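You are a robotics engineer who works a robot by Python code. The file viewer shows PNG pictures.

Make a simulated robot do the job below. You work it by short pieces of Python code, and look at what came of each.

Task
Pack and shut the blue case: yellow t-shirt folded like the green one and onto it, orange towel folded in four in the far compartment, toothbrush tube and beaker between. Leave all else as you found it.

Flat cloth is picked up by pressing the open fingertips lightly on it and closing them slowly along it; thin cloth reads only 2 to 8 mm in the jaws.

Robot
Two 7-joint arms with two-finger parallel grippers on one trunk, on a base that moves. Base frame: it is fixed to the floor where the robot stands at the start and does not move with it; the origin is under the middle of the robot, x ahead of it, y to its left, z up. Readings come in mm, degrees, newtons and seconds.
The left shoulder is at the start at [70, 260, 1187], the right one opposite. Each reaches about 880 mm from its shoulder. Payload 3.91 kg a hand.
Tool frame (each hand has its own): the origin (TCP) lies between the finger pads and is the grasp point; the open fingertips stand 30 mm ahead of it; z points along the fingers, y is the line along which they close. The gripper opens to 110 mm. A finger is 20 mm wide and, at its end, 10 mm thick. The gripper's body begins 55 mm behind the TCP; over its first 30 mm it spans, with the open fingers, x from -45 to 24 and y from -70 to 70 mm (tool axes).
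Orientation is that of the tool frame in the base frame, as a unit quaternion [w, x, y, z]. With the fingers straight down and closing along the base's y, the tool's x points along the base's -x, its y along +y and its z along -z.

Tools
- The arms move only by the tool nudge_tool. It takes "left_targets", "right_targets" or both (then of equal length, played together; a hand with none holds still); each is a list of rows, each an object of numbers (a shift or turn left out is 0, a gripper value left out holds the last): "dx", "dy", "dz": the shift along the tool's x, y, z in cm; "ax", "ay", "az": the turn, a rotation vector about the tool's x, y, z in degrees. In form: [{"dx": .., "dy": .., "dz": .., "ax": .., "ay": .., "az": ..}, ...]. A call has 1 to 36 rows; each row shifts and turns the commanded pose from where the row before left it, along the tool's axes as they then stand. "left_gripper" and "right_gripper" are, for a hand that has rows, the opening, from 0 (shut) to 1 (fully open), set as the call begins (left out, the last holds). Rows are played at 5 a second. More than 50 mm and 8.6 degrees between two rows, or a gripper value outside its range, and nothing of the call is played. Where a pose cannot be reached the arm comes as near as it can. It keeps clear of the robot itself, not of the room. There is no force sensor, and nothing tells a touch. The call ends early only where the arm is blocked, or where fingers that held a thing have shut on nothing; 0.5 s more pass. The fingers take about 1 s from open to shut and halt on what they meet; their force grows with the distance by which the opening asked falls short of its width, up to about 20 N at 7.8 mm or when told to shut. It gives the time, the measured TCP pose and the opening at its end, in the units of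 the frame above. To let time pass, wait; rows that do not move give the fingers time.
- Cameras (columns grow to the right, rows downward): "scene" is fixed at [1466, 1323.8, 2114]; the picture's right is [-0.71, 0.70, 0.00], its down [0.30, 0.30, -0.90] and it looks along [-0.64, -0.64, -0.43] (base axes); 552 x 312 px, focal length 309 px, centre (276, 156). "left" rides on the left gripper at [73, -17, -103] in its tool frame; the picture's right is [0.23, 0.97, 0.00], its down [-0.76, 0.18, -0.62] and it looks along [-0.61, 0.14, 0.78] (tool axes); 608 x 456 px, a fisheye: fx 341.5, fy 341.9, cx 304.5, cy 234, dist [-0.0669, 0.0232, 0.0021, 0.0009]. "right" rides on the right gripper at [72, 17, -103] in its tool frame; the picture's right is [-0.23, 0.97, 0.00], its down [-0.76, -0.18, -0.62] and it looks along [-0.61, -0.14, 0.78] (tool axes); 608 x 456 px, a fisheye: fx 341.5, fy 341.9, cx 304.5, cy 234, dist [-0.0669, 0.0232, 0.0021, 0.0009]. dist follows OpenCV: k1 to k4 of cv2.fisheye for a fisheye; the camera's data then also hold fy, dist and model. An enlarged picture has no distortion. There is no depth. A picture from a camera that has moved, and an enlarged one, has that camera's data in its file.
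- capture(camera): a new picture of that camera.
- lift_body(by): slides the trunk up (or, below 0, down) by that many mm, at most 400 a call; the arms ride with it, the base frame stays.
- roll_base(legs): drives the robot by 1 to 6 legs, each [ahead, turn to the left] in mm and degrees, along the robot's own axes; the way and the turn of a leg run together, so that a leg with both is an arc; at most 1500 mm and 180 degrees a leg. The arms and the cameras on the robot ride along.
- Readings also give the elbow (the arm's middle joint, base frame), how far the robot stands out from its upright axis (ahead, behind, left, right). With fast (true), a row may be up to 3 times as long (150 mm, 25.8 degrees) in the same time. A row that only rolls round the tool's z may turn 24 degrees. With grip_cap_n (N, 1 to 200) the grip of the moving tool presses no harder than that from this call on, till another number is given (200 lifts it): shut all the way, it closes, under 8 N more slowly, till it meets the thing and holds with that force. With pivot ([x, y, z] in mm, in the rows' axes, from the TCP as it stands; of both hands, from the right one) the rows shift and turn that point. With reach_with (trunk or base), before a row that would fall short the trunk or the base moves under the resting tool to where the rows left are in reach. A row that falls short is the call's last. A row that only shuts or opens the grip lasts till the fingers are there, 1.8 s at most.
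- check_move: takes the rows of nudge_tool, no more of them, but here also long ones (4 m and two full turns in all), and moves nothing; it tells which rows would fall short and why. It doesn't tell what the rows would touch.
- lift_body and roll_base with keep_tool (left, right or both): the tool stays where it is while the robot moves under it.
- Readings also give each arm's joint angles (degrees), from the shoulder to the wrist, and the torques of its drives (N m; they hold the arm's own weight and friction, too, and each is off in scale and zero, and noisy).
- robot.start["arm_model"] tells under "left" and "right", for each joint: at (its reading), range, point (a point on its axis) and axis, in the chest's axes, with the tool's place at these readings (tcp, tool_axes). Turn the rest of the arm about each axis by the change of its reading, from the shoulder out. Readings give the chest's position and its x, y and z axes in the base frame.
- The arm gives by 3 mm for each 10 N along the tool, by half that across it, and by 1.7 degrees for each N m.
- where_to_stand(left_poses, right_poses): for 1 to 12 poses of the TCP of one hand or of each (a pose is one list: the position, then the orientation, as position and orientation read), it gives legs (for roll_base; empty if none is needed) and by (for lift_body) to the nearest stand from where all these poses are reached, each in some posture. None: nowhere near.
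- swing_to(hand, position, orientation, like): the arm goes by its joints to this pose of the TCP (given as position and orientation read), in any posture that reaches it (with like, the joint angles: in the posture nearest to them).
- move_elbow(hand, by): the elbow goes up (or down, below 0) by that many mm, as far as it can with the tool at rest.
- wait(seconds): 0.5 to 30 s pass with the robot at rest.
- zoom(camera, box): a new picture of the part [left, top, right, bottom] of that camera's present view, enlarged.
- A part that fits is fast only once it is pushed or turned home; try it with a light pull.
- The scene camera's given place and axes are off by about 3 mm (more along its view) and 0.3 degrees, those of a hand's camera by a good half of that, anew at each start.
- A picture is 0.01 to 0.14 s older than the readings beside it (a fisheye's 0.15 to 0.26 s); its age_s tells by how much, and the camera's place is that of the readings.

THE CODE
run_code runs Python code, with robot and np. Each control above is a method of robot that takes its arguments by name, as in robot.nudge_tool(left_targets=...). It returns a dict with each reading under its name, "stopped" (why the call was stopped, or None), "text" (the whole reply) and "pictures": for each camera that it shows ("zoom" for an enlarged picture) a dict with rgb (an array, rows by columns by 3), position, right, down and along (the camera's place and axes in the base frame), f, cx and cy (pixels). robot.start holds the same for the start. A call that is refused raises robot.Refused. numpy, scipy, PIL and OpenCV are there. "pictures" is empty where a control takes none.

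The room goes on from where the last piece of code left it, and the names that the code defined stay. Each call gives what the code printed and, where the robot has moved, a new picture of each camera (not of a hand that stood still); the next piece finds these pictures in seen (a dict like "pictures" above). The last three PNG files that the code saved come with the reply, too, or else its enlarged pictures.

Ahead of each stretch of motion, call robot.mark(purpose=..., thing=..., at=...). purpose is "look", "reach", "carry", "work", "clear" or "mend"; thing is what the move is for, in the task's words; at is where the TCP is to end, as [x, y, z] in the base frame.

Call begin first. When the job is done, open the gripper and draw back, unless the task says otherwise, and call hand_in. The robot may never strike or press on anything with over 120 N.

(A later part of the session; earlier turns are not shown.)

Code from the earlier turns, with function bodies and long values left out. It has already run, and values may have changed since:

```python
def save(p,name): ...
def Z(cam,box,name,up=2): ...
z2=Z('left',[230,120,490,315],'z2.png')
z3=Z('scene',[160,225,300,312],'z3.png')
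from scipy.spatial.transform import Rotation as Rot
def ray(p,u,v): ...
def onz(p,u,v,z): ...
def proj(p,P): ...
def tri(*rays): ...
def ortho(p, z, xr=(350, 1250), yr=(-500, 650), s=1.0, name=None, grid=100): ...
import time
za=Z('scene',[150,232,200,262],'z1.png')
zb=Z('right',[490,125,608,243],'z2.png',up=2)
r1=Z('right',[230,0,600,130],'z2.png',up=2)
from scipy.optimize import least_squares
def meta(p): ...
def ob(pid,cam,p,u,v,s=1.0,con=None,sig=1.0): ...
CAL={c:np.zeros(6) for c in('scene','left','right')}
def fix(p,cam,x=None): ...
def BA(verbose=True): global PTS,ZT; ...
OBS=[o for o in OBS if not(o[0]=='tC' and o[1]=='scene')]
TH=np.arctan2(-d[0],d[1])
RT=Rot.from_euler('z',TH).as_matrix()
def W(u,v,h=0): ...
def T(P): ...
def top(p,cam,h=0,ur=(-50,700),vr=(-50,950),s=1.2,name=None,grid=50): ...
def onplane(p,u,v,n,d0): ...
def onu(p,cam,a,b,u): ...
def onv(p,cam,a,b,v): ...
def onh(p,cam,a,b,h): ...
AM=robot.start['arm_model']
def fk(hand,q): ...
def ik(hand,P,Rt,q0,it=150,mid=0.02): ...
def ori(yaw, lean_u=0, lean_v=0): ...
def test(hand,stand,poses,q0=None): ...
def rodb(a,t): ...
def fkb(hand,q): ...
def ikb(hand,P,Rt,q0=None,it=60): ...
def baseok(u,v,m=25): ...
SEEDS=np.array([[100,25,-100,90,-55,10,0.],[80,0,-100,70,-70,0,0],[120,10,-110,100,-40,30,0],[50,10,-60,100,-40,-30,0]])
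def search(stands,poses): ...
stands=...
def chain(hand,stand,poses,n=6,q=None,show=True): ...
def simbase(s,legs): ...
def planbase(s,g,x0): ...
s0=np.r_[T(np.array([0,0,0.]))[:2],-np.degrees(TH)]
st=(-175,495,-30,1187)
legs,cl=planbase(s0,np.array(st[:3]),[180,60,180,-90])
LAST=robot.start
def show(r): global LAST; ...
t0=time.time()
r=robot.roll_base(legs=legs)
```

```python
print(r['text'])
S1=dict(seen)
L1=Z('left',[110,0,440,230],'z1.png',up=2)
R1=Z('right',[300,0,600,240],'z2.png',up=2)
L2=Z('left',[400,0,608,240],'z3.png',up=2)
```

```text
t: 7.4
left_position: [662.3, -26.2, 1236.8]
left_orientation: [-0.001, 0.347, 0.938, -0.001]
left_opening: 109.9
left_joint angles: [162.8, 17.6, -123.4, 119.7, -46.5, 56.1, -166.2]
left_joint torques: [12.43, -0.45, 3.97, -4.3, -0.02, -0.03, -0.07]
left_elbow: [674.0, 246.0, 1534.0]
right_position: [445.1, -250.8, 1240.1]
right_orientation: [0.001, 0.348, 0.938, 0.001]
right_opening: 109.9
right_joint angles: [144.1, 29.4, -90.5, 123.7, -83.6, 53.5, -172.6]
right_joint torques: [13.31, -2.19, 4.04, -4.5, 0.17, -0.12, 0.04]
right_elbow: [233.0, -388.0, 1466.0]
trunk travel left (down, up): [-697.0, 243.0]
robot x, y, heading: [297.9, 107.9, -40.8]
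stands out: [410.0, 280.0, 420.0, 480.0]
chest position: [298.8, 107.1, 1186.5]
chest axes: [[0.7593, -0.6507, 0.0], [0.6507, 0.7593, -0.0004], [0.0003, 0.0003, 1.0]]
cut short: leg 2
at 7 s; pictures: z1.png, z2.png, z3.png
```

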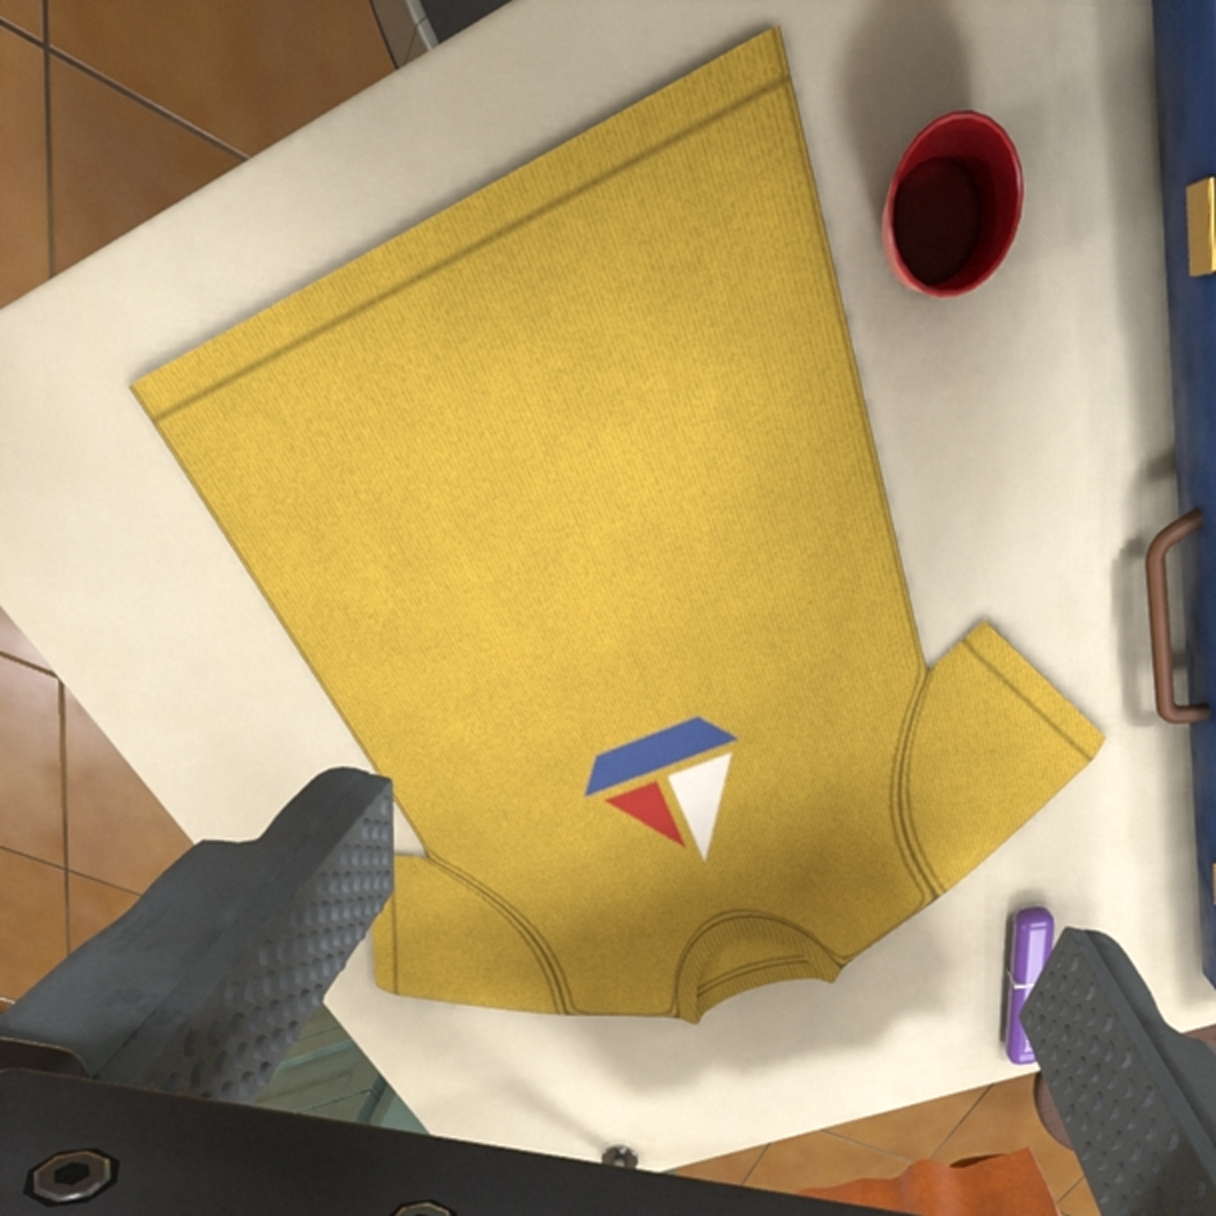

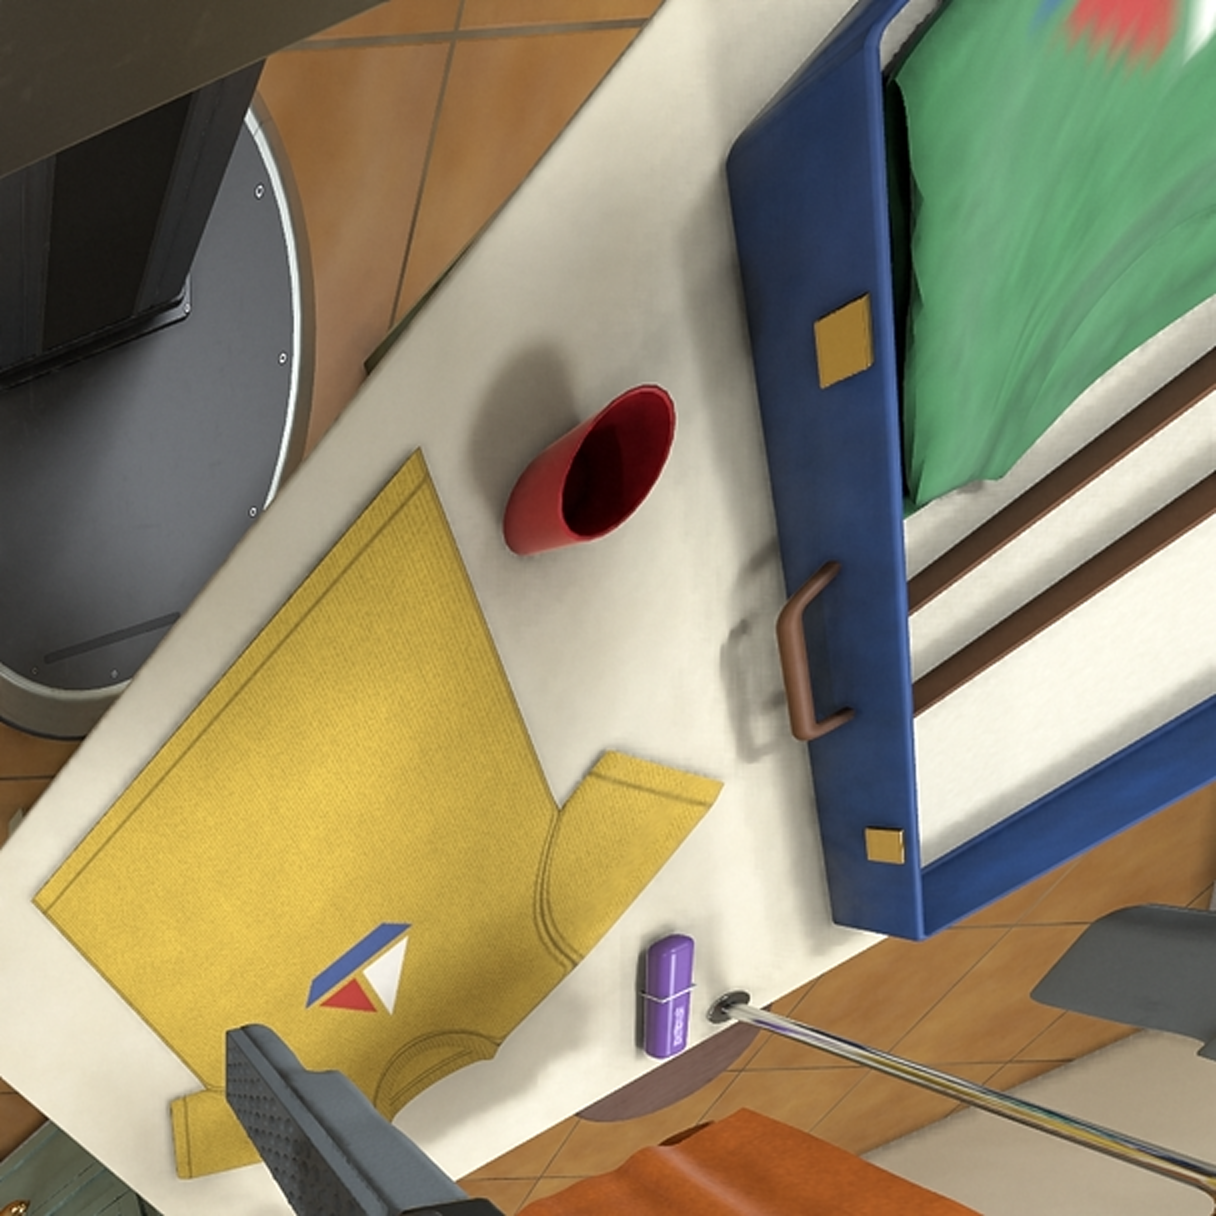

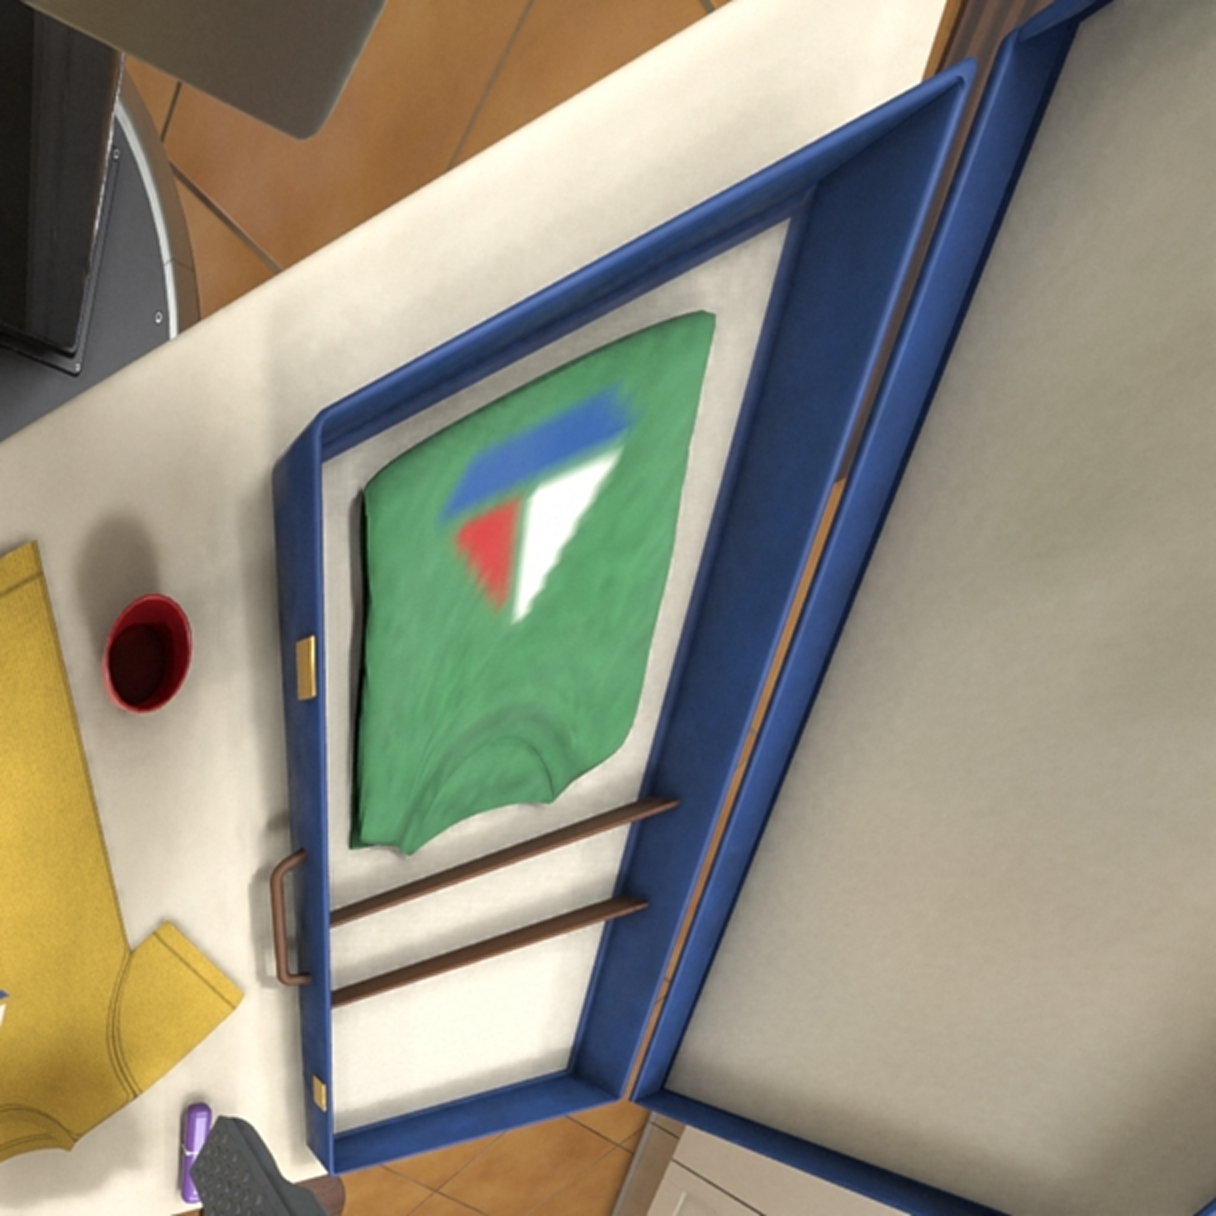

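```python
ob('hemR','left',L1,130,385,2);ob('hemL','left',L1,779,26,2);ob('hull1','left',L1,584,797,2);ob('hull2','left',L1,738,738,2);ob('sail','left',L1,705,861,2)
ob('slL1','left',L1,985,621,2);ob('slL2','left',L1,1105,739,2,2);ob('colR','left',L1,696,1024,2,2);ob('colL','left',L1,834,982,2,2)
ob('hemR','right',R1,33,901,2);ob('hemL','right',R1,420,448,2);ob('hull1','right',R1,305,1008,2);ob('hull2','right',R1,411,924,2);ob('sail','right',R1,391,1015,2)
ob('slL1','right',R1,611,751,2);ob('slL2','right',R1,724,784,2)
ob('colR','scene',za,225,321,2,sig=2);ob('colL','scene',za,359,533,2,sig=2)
ob('caseNRtop','left',L2,322,415,2,sig=2)
ob('caseFRtop','left',L2,332,1172,2,sig=1.5);ob('caseFRtop','right',R1,920,937,2,sig=1.5);ob('caseFRtop','scene',z3,92,438,2,sig=1.5)
ob('div1L','left',L2,678,801,2);ob('div1L','right',zb,676,994,2)
ob('div2L','left',L2,648,905,2);ob('div2L','right',zb,593,1112,2)
ob('caseNLtop','left',L2,968,67,2,sig=2);ob('caseNLtop','right',r1,851,888,2,sig=2)
ob('gcolL','left',L2,551,802,2,sig=2);ob('gcolL','right',zb,492,936,2,sig=2);ob('gcolL','left',z2,526,894,2,sig=2)
ob('gsail','left',L2,514,622,2,sig=2);ob('gsail','right',zb,517,711,2,sig=2);ob('gsail','left',z2,545,722,2,sig=2)
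ob('floorNL','left',L2,790,218,2);ob('floorNL','right',zb,961,431,2,sig=30)
OBS=[o for o in OBS if o[0]!='floorNL']
BA()
for k,v in PTS.items(): print(k,T(v).round(1))
print('lid hinge far',onu(L2,'left',633/2,1099/2,578),'lid inner',onu(L2,'left',665/2,1088/2,574), 'case FL',onh(L2,'left',622/2,1097/2,60))
top(L2,'left',5,ur=(0,650),vr=(450,950),s=1.6,name='o1.png')
top(L1,'left',2,ur=(0,650),vr=(0,650),s=1.6,name='o2.png');
```

```text
ZT 800.4 +- 1.8
{'scene': array([-0.15,  0.37, -0.05,  0.29, -0.1 ,  0.45]), 'left': array([-0.28,  0.19, -0.17,  0.53,  0.7 ,  1.87]), 'right': array([-0.  , -0.1 , -0.04, -0.27,  0.95, -0.36])}
cNL [522.9 508.8 799.2] [('l', [0.0, -0.1]), ('s', [-0.7, -0.4]), ('r', [0.4, 0.2])]
cNR [ 411.4 -397.2  799.3] [('l', [-0.3, 0.3]), ('r', [0.1, -0.1]), ('s', [0.3, 0.1])]
caseFRtop [1060.2  146.3  858.3] [('l', [-0.1, 0.3]), ('r', [-0.0, 0.1]), ('s', [0.2, 0.1])]
caseNLtop [582.2 463.9 859.2] [('l', [-0.1, 0.0]), ('r', [0.3, 0.0])]
caseNRtop [551.5 207.9 861.1] [('l', [0.3, -0.5]), ('r', [0.9, 0.0]), ('s', [-0.1, -0.6]), ('l', [-0.8, 1.3])]
colL [944.5 -98.2 802.3] [('l', [0.1, 0.1]), ('s', [0.0, -0.2])]
colR [ 931.2 -205.9  802.3] [('l', [0.4, -0.2]), ('s', [-0.2, -0.4])]
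div1L [845.4 426.1 835.7] [('l', [0.1, -0.1]), ('r', [-0.1, 0.0])]
div2L [920.  421.  833.1] [('l', [0.5, -0.3]), ('r', [-0.4, 0.1])]
gcolL [814.  359.1 813.8] [('l', [0.4, 0.3]), ('r', [0.1, -0.1]), ('l', [-0.3, -0.3])]
gsail [689.3 326.5 818.5] [('l', [0.1, 0.4]), ('r', [0.3, 0.1]), ('l', [-0.2, -0.5])]
hemL [511.7  66.5 802.3] [('l', [-0.3, 0.6]), ('r', [0.3, -0.4]), ('s', [0.7, 0.4]), ('s', [0.7, 0.3]), ('l', [-0.6, 0.1]), ('r', [-0.6, -0.8])]
hemR [ 471.3 -262.8  802.3] [('l', [0.1, -1.0]), ('r', [0.7, 0.9]), ('s', [-0.2, -0.5]), ('r', [-0.3, -0.4]), ('l', [0.0, 0.5]), ('r', [-0.9, -0.4])]
hull1 [ 742.7 -180.7  803.5] [('r', [-0.3, -0.1]), ('s', [-0.7, -0.1]), ('l', [0.5, -1.0]), ('r', [0.3, 0.2])]
hull2 [755.3 -79.  803.5] [('r', [0.1, -0.4]), ('s', [-0.6, -0.1]), ('l', [-0.2, -0.0]), ('r', [0.5, 0.1])]
sail [ 816.6 -135.3  803.4] [('r', [-0.0, -0.2]), ('s', [-0.2, -0.2]), ('l', [0.1, -0.1]), ('r', [0.3, 0.2])]
slL1 [761.7  73.6 802.7] [('l', [0.8, 0.3]), ('s', [0.3, 0.3]), ('l', [0.1, 0.2]), ('r', [-1.6, 0.1])]
slL2 [857.8 118.5 802.4] [('l', [0.2, -0.3]), ('r', [-0.1, 0.3])]
slR1 [ 712.4 -330.2  802.7] [('r', [-0.2, -0.1]), ('s', [-0.0, 1.3])]
slR2 [ 794.1 -396.6  802.2] [('r', [-0.2, 0.6]), ('s', [1.6, 0.6])]
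tA [699.8 840.1  -0. ] [('l', [-0.1, 0.0]), ('r', [0.1, -0.1])]
tB [ 317.  -303.8    0. ] [('l', [0.1, -0.1]), ('r', [-0.1, 0.5])]
tC [ 523.6 -566.6    0. ] [('l', [-0.1, 0.4]), ('r', [-0.1, -0.2])]
tD [  672.7 -1300.1    -0. ] [('l', [-0.0, -0.0])]
cNL [  1.4 913.7  -1.2]
cNR [ 1.9  0.7 -1.1]
caseFRtop [579.1 619.8  57.9]
caseNLtop [ 65.8 876.3  58.8]
caseNRtop [ 66.7 618.5  60.8]
colL [494.3 363.    1.9]
colR [494.3 254.4   1.9]
div1L [331.6 871.2  35.3]
div2L [406.2 875.3  32.7]
gcolL [308.6 800.8  13.4]
gsail [188.9 753.1  18.1]
hemL [ 44.6 473.3   1.9]
hemR [ 44.9 141.6   1.9]
hull1 [304.2 256.3   3.1]
hull2 [304.2 358.8   3.1]
sail [371.9 310.5   3. ]
slL1 [291.8 511.1   2.3]
slL2 [381.6 567.4   2. ]
slR1 [292.4 104.3   2.3]
slR2 [381.7  48.3   1.9]
tA [ 136.3 1264.2 -800.4]
tB [-103.2   81.9 -800.4]
tC [ 134.1 -153.6 -800.4]
tD [ 372.2 -863.2 -800.4]
lid hinge far [578.   883.29  67.55] lid inner [574.   906.8   68.42] case FL [578.93 880.15  60.  ]
at 7 s; pictures: o1.png, o2.png
```

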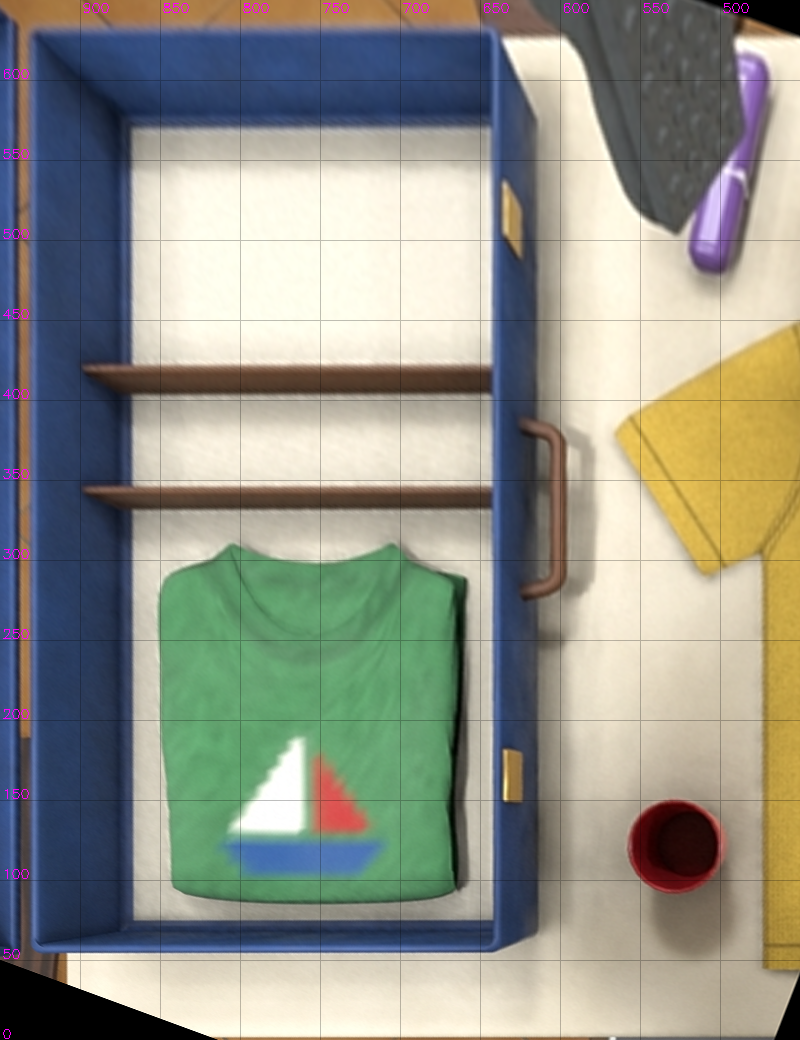

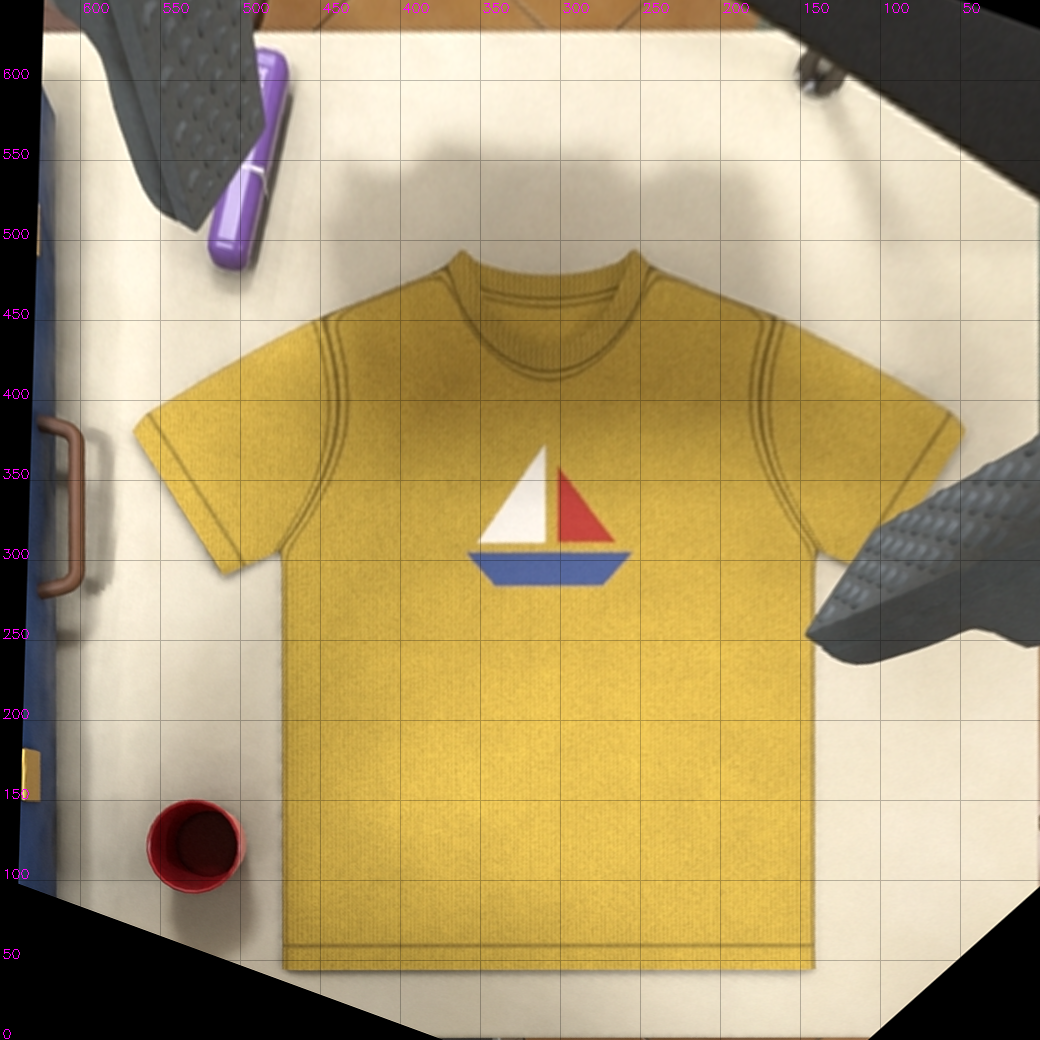

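```python
from scipy.interpolate import PchipInterpolator
ZT=800.3
def meas(h,r=None):
    r=LAST if r is None else r
    return np.array(r[h+'_position'],float),Rot.from_quat(np.roll(r[h+'_orientation'],-1)).as_matrix()
def topar(P,Rm,yaw0=0):
    tip=T(P+30*Rm[:,2])
    z=RT.T@Rm[:,2]; up=-z; ax=np.cross([0,0,1.],up); s=np.linalg.norm(ax)
    rv=np.degrees(ax/max(s,1e-9)*np.arctan2(s,up[2]))
    x=Rot.from_rotvec(np.radians(-rv)).apply(RT.T@Rm[:,0]); yaw=np.degrees(np.arctan2(x[1],x[0]))
    yaw=yaw0+(yaw-yaw0+180)%360-180
    return np.r_[tip,yaw,rv[1],-rv[0]]
def topose(p):
    Rm=ori(*p[3:]); return W(*p[:3])-30*Rm[:,2],Rm
CUR={'left':topar(*meas('left'),150),'right':topar(*meas('right'),150)}
def sync(*hs):
    for h in hs or('left','right'): CUR[h]=topar(*meas(h),CUR[h][3])
def plan(L=None,R=None,step=40,astep=7.5,lin=False,hold=0,ease=True):
    H={h:np.array([CUR[h]]+[np.array(w,float) for w in ws]) for h,ws in(('left',L),('right',R)) if ws is not None}
    n=len(next(iter(H.values())))
    def cost(a,b):
        Pa,Ra=topose(a);Pb,Rb=topose(b)
        return max(np.linalg.norm(Pa-Pb)/step,np.linalg.norm(b[3:]-a[3:])/astep)
    s=np.r_[0,np.cumsum([max(1e-3,max(cost(w[i],w[i+1]) for w in H.values())) for i in range(n-1)])]
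    F={h:((lambda t,w=w:np.stack([np.interp(t,s,w[:,k]) for k in range(6)],-1)) if lin or n==2 else PchipInterpolator(s,w)) for h,w in H.items()}
    ts=np.linspace(0,s[-1],200); D={h:f(ts) for h,f in F.items()}
    c=np.r_[0,np.cumsum([max(1e-9,max(cost(d[i],d[i+1]) for d in D.values())) for i in range(199)])]
    m=max(1,int(np.ceil(c[-1]-1e-6)))
    wts=np.ones(m)
    if ease and m>=3: wts=np.r_[0.5,np.ones(m-1),0.5]
    tt=np.interp(np.cumsum(wts)/wts.sum()*c[-1],c,ts)
    rows={};path={}
    for h,f in F.items():
        ps=f(tt); P0,R0=topose(CUR[h]); rr=[]
        for p in ps:
            P1,R1_=topose(p); d=R0.T@(P1-P0)/10; a=np.degrees(Rot.from_matrix(R0.T@R1_).as_rotvec())
            rr.append(dict(zip(('dx','dy','dz','ax','ay','az'),[round(float(x),4) for x in np.r_[d,a]]))); P0,R0=P1,R1_
        rows[h+'_targets']=rr+[{'dx':0.0}]*hold; path[h]=ps
    return rows,path
def chk(L=None,R=None,**k):
    rows,path=plan(L,R,**k); n=len(next(iter(rows.values())))
    if n>36:
        k['step']=k.get('step',40)*n/33;k['astep']=k.get('astep',7.5)*n/33;rows,path=plan(L,R,**k)
    r=robot.check_move(**rows); print('rows',n,r['text']); return r
def go(L=None,R=None,lg=None,rg=None,extra={},quiet=False,**k):
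    global LAST
    rows,path=plan(L,R,**k); n=len(next(iter(rows.values())))
    kw=dict(extra)
    if lg is not None: kw['left_gripper']=lg/110
    if rg is not None: kw['right_gripper']=rg/110
    t0=time.time()
    for i in range(0,n,36):
        r=robot.nudge_tool(**{a:b[i:i+36] for a,b in rows.items()},**kw); LAST=r
        tail=r['text'].split('chest axes')[-1].split('\n',1)[-1]
        if r['stopped'] or 'short' in tail: print('!!',r['stopped'],tail); sync(*path); show(r); return r
    for h in path: CUR[h]=path[h][-1].copy()
    if not quiet:
        for h in path: print(h,'at',topar(*meas(h),CUR[h][3]).round(1),'d',(topar(*meas(h),CUR[h][3])-CUR[h]).round(1),'open',r[h+'_opening'],'q',r[h+'_joint angles'],'tq',r[h+'_joint torques'])
        print('rows',n,'t',r['t'],'chest',r['chest position'],'wall %.0f'%(time.time()-t0),tail)
    return r
print(CUR)
VC=307.5;FW=88
Lp=[(380,VC+FW,170,290,-6,0),(457,VC+FW,35,360,-10,0)]
Rp=[(60,330,170,55,0,0),(58,VC+FW,35,0,0,0)]
c=chk(Lp,Rp)
c=chk(Lp+[(457,VC+FW,0,360,-10,0),(460,215,175,360,-10,0),(460,400,0,360,-10,0),(460,219,0,360,-10,0),(460,410,175,360,-10,0)],Rp+[(58,VC+FW,0,0,0,0),(58,215,175,0,0,0),(58,400,0,0,0,0),(58,219,0,0,0,0),(58,410,175,0,0,0)],lin=True)
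```

```text
{'left': array([205.33, 399.75, 406.5 , 146.45,   0.14,   0.09]), 'right': array([ 17.49, 150.27, 409.8 , 146.34,  -0.14,  -0.09])}
rows 30 every row is in reach
rows 54 every row is in reach
at 7 s; pictures: scene
```

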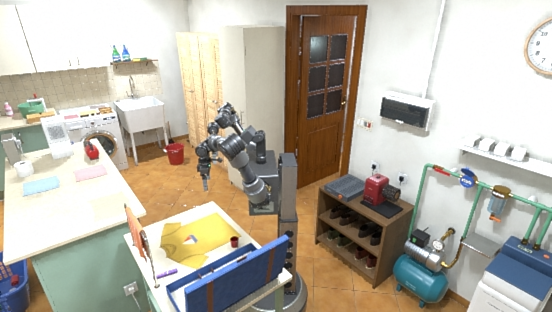

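```python
robot.mark(purpose='reach',thing='yellow t-shirt',at=W(457,VC+FW,30).round(0).tolist())
r=go(Lp,Rp,lg=44,rg=44)
```

```text
left at [457.1 396.2  35.3 360.1 -10.2  -0.1] d [ 0.1  0.7  0.3  0.1 -0.2 -0.1] open 44.3 q [101.1, 27.6, -123.3, 95.6, -63.0, -2.8, 10.4] tq [25.11, -2.37, 6.98, -0.74, -0.24, -0.33, -0.04]
right at [ 58.1 395.3  34.6   0.1   0.1   0. ] d [ 0.1 -0.2 -0.4  0.1  0.1  0. ] open 44.3 q [99.8, -23.0, -110.2, 123.6, -64.9, -5.3, 20.2] tq [14.86, 2.35, 5.43, 0.52, 0.25, -0.25, 0.02]
rows 30 t 13.8 chest [298.4, 107.0, 1186.0] wall 3 : [[0.7601, -0.6498, 0.0002], [0.6498, 0.7601, -0.0001], [-0.0001, 0.0002, 1.0]]
at 14 s; pictures: scene, right, left
```

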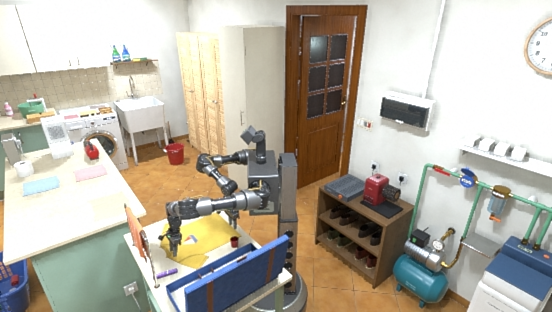

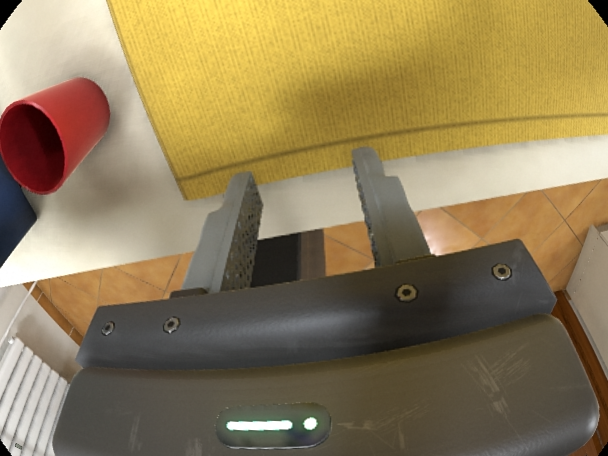

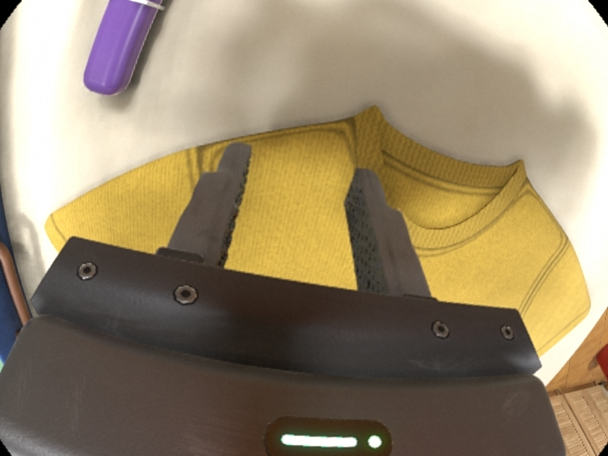

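```python
S2=dict(seen)
L3=Z('left',[330,80,550,200],'z1.png',up=1.5)
R3=Z('right',[130,140,260,230],'z2.png',up=1.5)
L4=Z('left',[20,130,220,280],'z3.png',up=1.5)
print(proj(fix(L3,'left'),np.array([PTS['colL'],PTS['colR']]))*1.5,proj(fix(R3,'right'),PTS['hemL'])*1.5,proj(fix(L4,'left'),PTS['slL2'])*1.5)
```

```text
[[148.09 417.64]
 [689.56 556.61]] [435.99 559.9 ] [221.43 535.37]
at 14 s; pictures: z1.png, z2.png, z3.png
```

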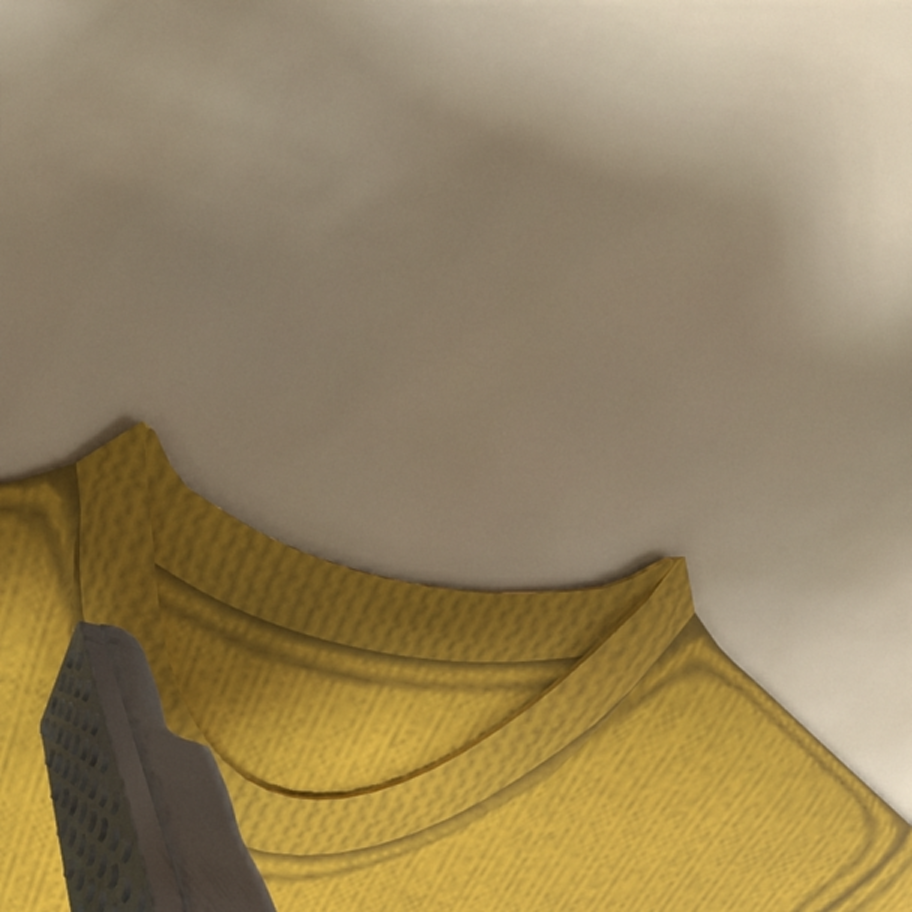

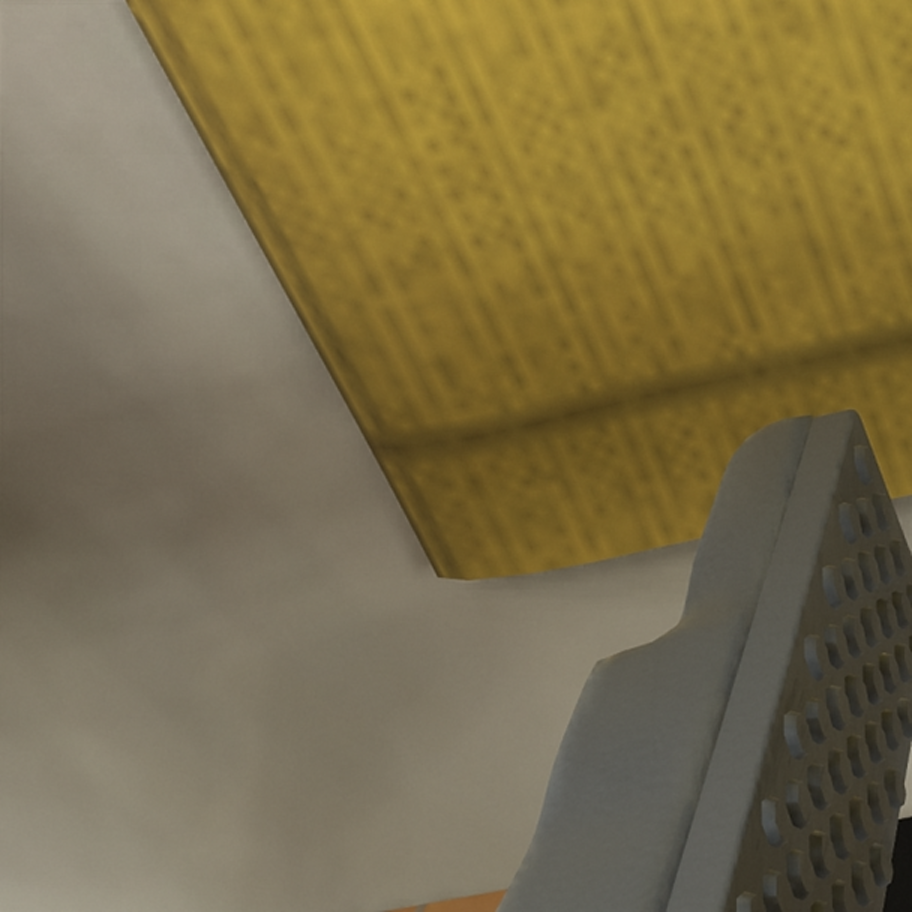

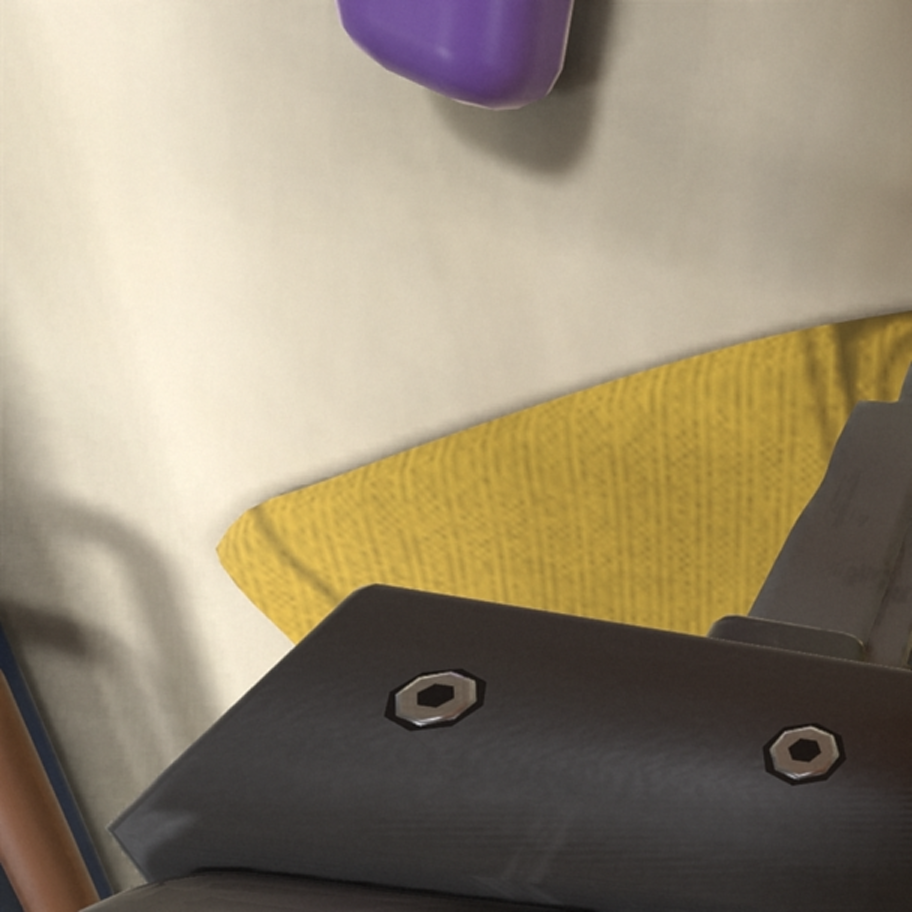

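```python
ob('colL','left',L3,143,422,1.5,sig=3);ob('colR','left',L3,684,557,1.5,sig=3);ob('hemL','right',R3,438,577,1.5,sig=4);ob('slL2','left',L4,216,550,1.5,sig=3)
BA(False);print(ZT,CAL)
for k in('colL','colR','hemL','hemR','slL2','sail'): print(k,T(PTS[k]).round(1),PTS[k].round(1))
```

```text
800.7928344222796 {'scene': array([-0.13,  0.36, -0.12,  0.52, -0.28,  0.07]), 'left': array([-0.27,  0.23, -0.22,  0.6 ,  0.3 ,  1.45]), 'right': array([-0.03, -0.07, -0.08, -0.23,  0.44, -0.84])}
colL [493.9 363.8   1.9] [944.2 -97.4 802.7]
colR [494.4 255.4   1.8] [ 931.4 -205.   802.6]
hemL [ 43.7 473.4   1.9] [510.9  66.7 802.7]
hemR [ 44.5 141.9   1.8] [ 471.  -262.4  802.6]
slL2 [379.8 567.9   2.5] [856.  119.2 803.3]
sail [371.4 311.1   2.9] [ 816.1 -134.6  803.7]
at 14 s; pictures: none, as the robot has not moved
```

```python
ZT=800.5; CUR['left'][2]-=0.2;CUR['right'][2]-=0.2
r=go([(457,VC+FW,10,360,-10,0),(457,VC+FW,1.2,360,-10,0)],[(57,VC+FW,10,0,0,0),(57,VC+FW,0,0,0,0)],step=12)
```

```text
left at [456.8 396.2   3.  360.  -10.3  -0.1] d [-0.2  0.7  1.8  0.  -0.3 -0.1] open 44.3 q [97.5, 27.1, -123.9, 93.4, -60.9, -5.2, 9.2] tq [23.8, -2.17, 6.61, -0.06, 0.01, -0.03, -0.04]
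right at [ 56.9 395.5   2.    0.2  -0.   -0. ] d [-0.1  0.   2.   0.2 -0.  -0. ] open 44.3 q [94.6, -23.4, -113.8, 121.0, -65.5, -9.1, 17.9] tq [12.95, 0.45, 4.37, 0.63, 0.47, -0.39, 0.12]
rows 4 t 15.0 chest [297.8, 107.3, 1183.9] wall 3 : [[0.7601, -0.6498, 0.0008], [0.6498, 0.7601, 0.0001], [-0.0007, 0.0004, 1.0]]
at 15 s; pictures: scene, right, left
```

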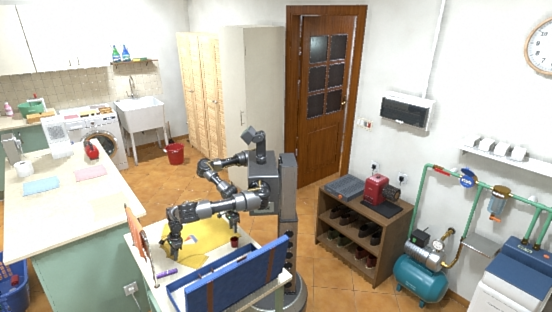

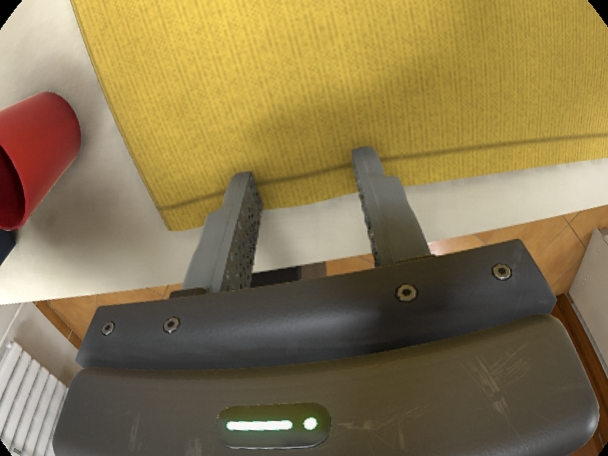

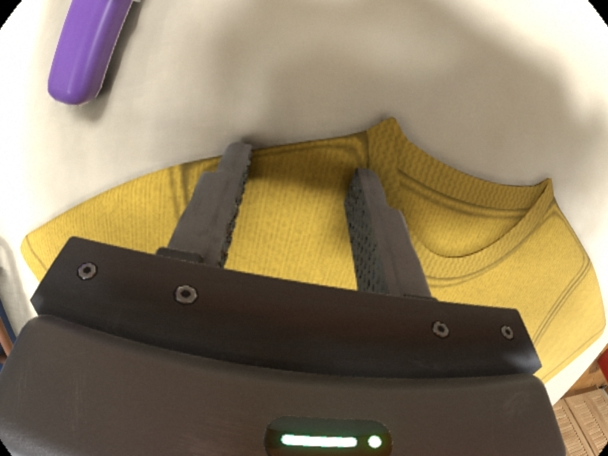

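```python
def grip(lg=None,rg=None,cap=None,n=1):
    global LAST
    kw={}
    if lg is not None: kw.update(left_targets=[{'dx':0.0}]*n,left_gripper=lg/110)
    if rg is not None: kw.update(right_targets=[{'dx':0.0}]*n,right_gripper=rg/110)
    if cap is not None: kw['grip_cap_n']=cap
    r=robot.nudge_tool(**kw);LAST=r
    for h in('left','right'): print(h,'d',(topar(*meas(h),CUR[h][3])-CUR[h]).round(1),'open',r[h+'_opening'])
    print('t',r['t'],r['stopped'],r['text'].split('chest axes')[-1].split('\n')[1:]); return r
r=grip(0,0,cap=7)
a=Z('left',[220,100,380,260],'z1.png',up=1);b=Z('right',[220,100,380,260],'z2.png',up=1)
```

```text
left d [-0.5  0.4  1.9 -0.1 -0.2 -0.2] open 4.3
right d [ 0.   0.1  2.2 -0.1 -0.2 -0.1] open 3.8
t 18.9 None []
at 19 s; pictures: scene, right, left, z1.png, z2.png
```

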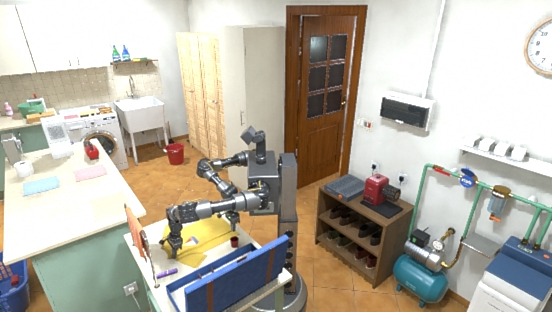

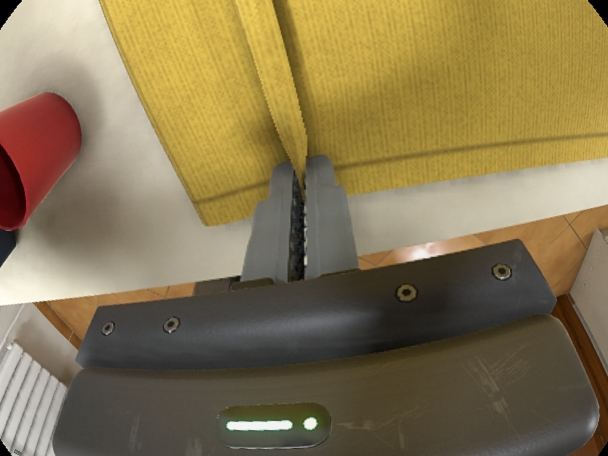

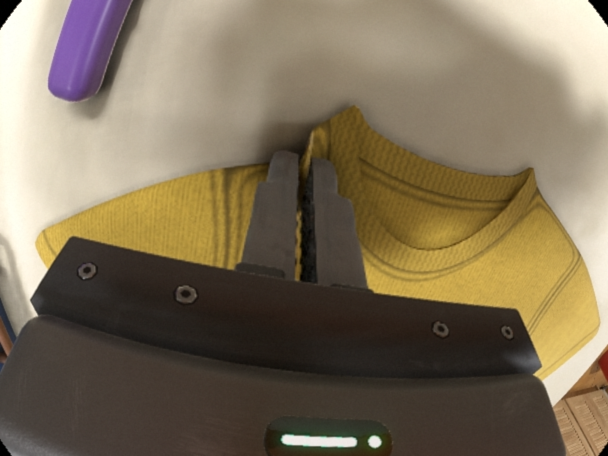

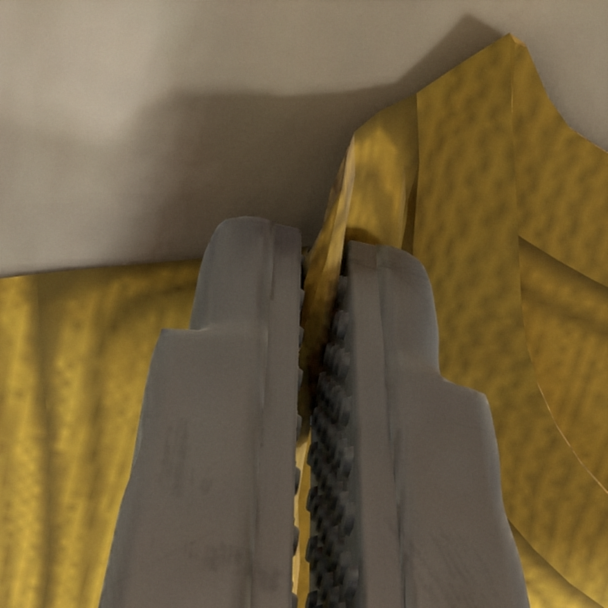

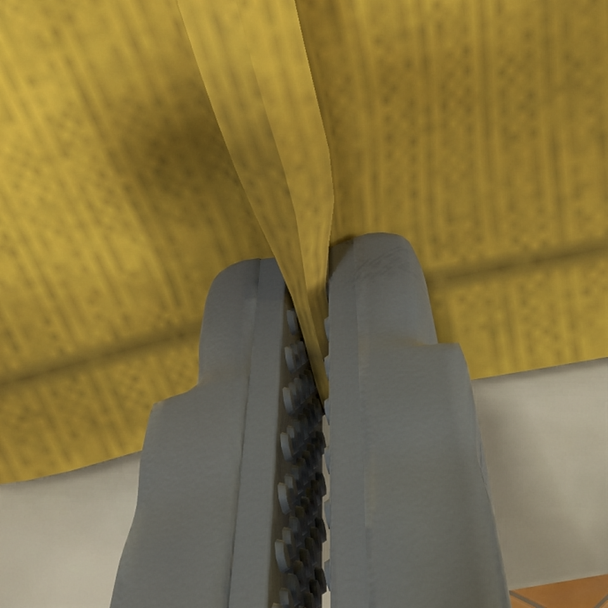

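```python
robot.mark(purpose='work',thing='yellow t-shirt',at=W(459,225,195).round(0).tolist())
def both(path,ul,ur,yl=360,yr=0,ll=-10,lr=0):
    return [(ul,v,h,yl,ll,lv) for v,h,lv in path],[(ur,v,h,yr,lr,lv) for v,h,lv in path]
Lp,Rp=both([(385,20,0),(320,95,0),(228,165,0)],458.5,56)
r=go(Lp,Rp,step=18,extra={'grip_cap_n':12})
a=Z('scene',[130,190,270,290],'z1.png',up=2)
```

```text
left at [458.6 227.8 165.8 359.9 -10.2  -0.2] d [ 0.1 -0.2  0.8 -0.1 -0.2 -0.2] open 4.1 q [108.5, 1.6, -120.4, 60.1, -73.6, 20.5, 1.3] tq [28.75, 0.62, 5.49, -2.45, 0.01, -0.52, -0.02]
right at [ 56.2 227.4 165.   -0.1  -0.1  -0.1] d [ 0.2 -0.6  0.  -0.1 -0.1 -0.1] open 3.8 q [114.8, 10.8, -100.2, 138.7, -68.1, 11.9, 4.6] tq [17.6, 1.41, 4.83, -1.05, 0.17, -0.03, 0.07]
rows 15 t 22.5 chest [298.9, 106.9, 1186.3] wall 20 : [[0.7601, -0.6498, -0.0002], [0.6498, 0.7601, -0.0003], [0.0004, 0.0001, 1.0]]
at 23 s; pictures: scene, right, left, z1.png
```

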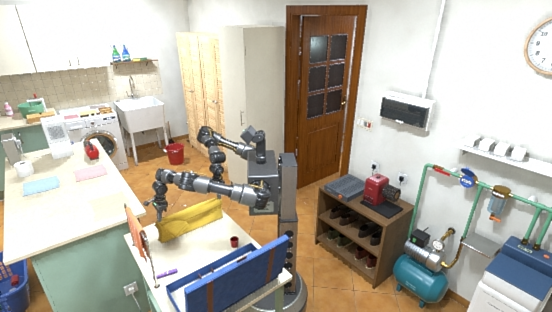

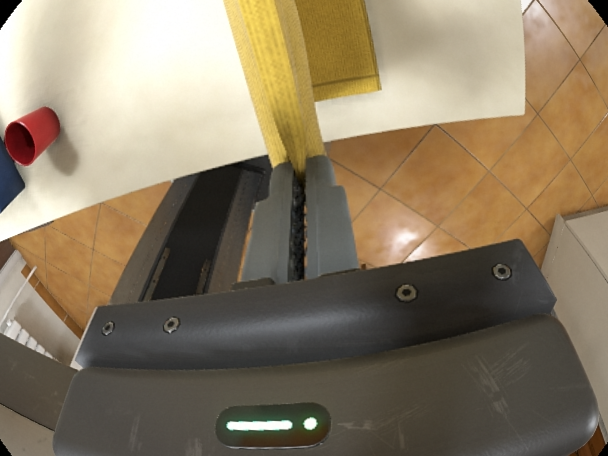

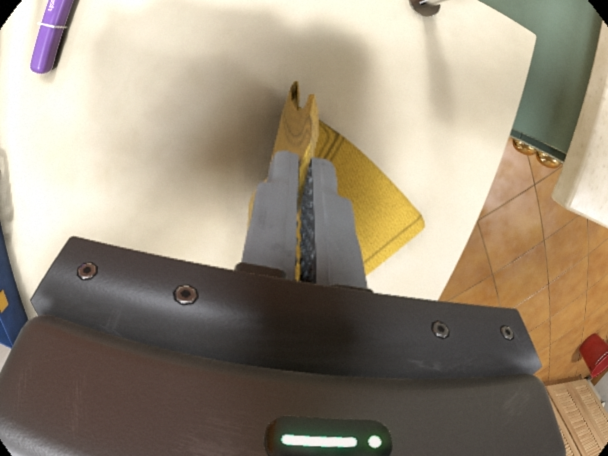

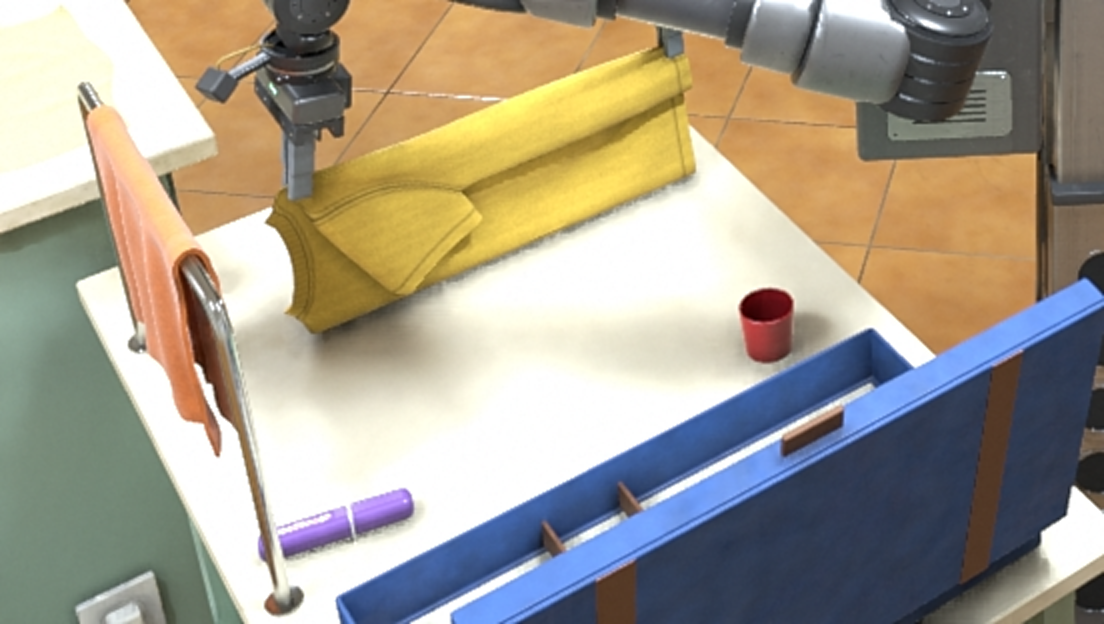

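```python
print(onh(seen['right'],'right',380,90,2),onh(seen['left'],'left',424,226,2))
robot.mark(purpose='work',thing='yellow t-shirt',at=W(459,410,36).round(0).tolist())
Lp,Rp=both([(238,140,0),(272,108,0),(314,60,0),(355,39,6),(385,17,15),(402,8,20)],458.5,56)
r=go(Lp,Rp,step=14,astep=4)
a=Z('scene',[130,190,270,290],'z1.png',up=2)
```

```text
[ 43.57 161.42   2.  ] [380.67  68.86   2.  ]
left at [458.7 376.4  24.3 359.9  -9.8  11.8] d [  0.2 -25.6  16.3  -0.1   0.2  -8.2] open 4.1 q [98.1, 34.4, -121.0, 98.8, -52.3, -8.5, 6.0] tq [25.47, -2.32, 7.74, -0.7, 0.27, -0.28, -0.03]
right at [ 56.7 365.   30.4  -0.1  -0.1   8.5] d [  0.7 -37.   22.4  -0.1  -0.1 -11.5] open 3.8 q [91.6, -23.2, -105.9, 122.4, -83.2, -4.5, 21.9] tq [15.38, 1.07, 5.76, 1.45, 0.02, 0.08, 0.02]
rows 19 t 26.9 chest [298.8, 106.8, 1187.1] wall 24 : [[0.7601, -0.6498, -0.0003], [0.6498, 0.7601, -0.0001], [0.0003, -0.0001, 1.0]]
at 28 s; pictures: scene, right, left, z1.png
```

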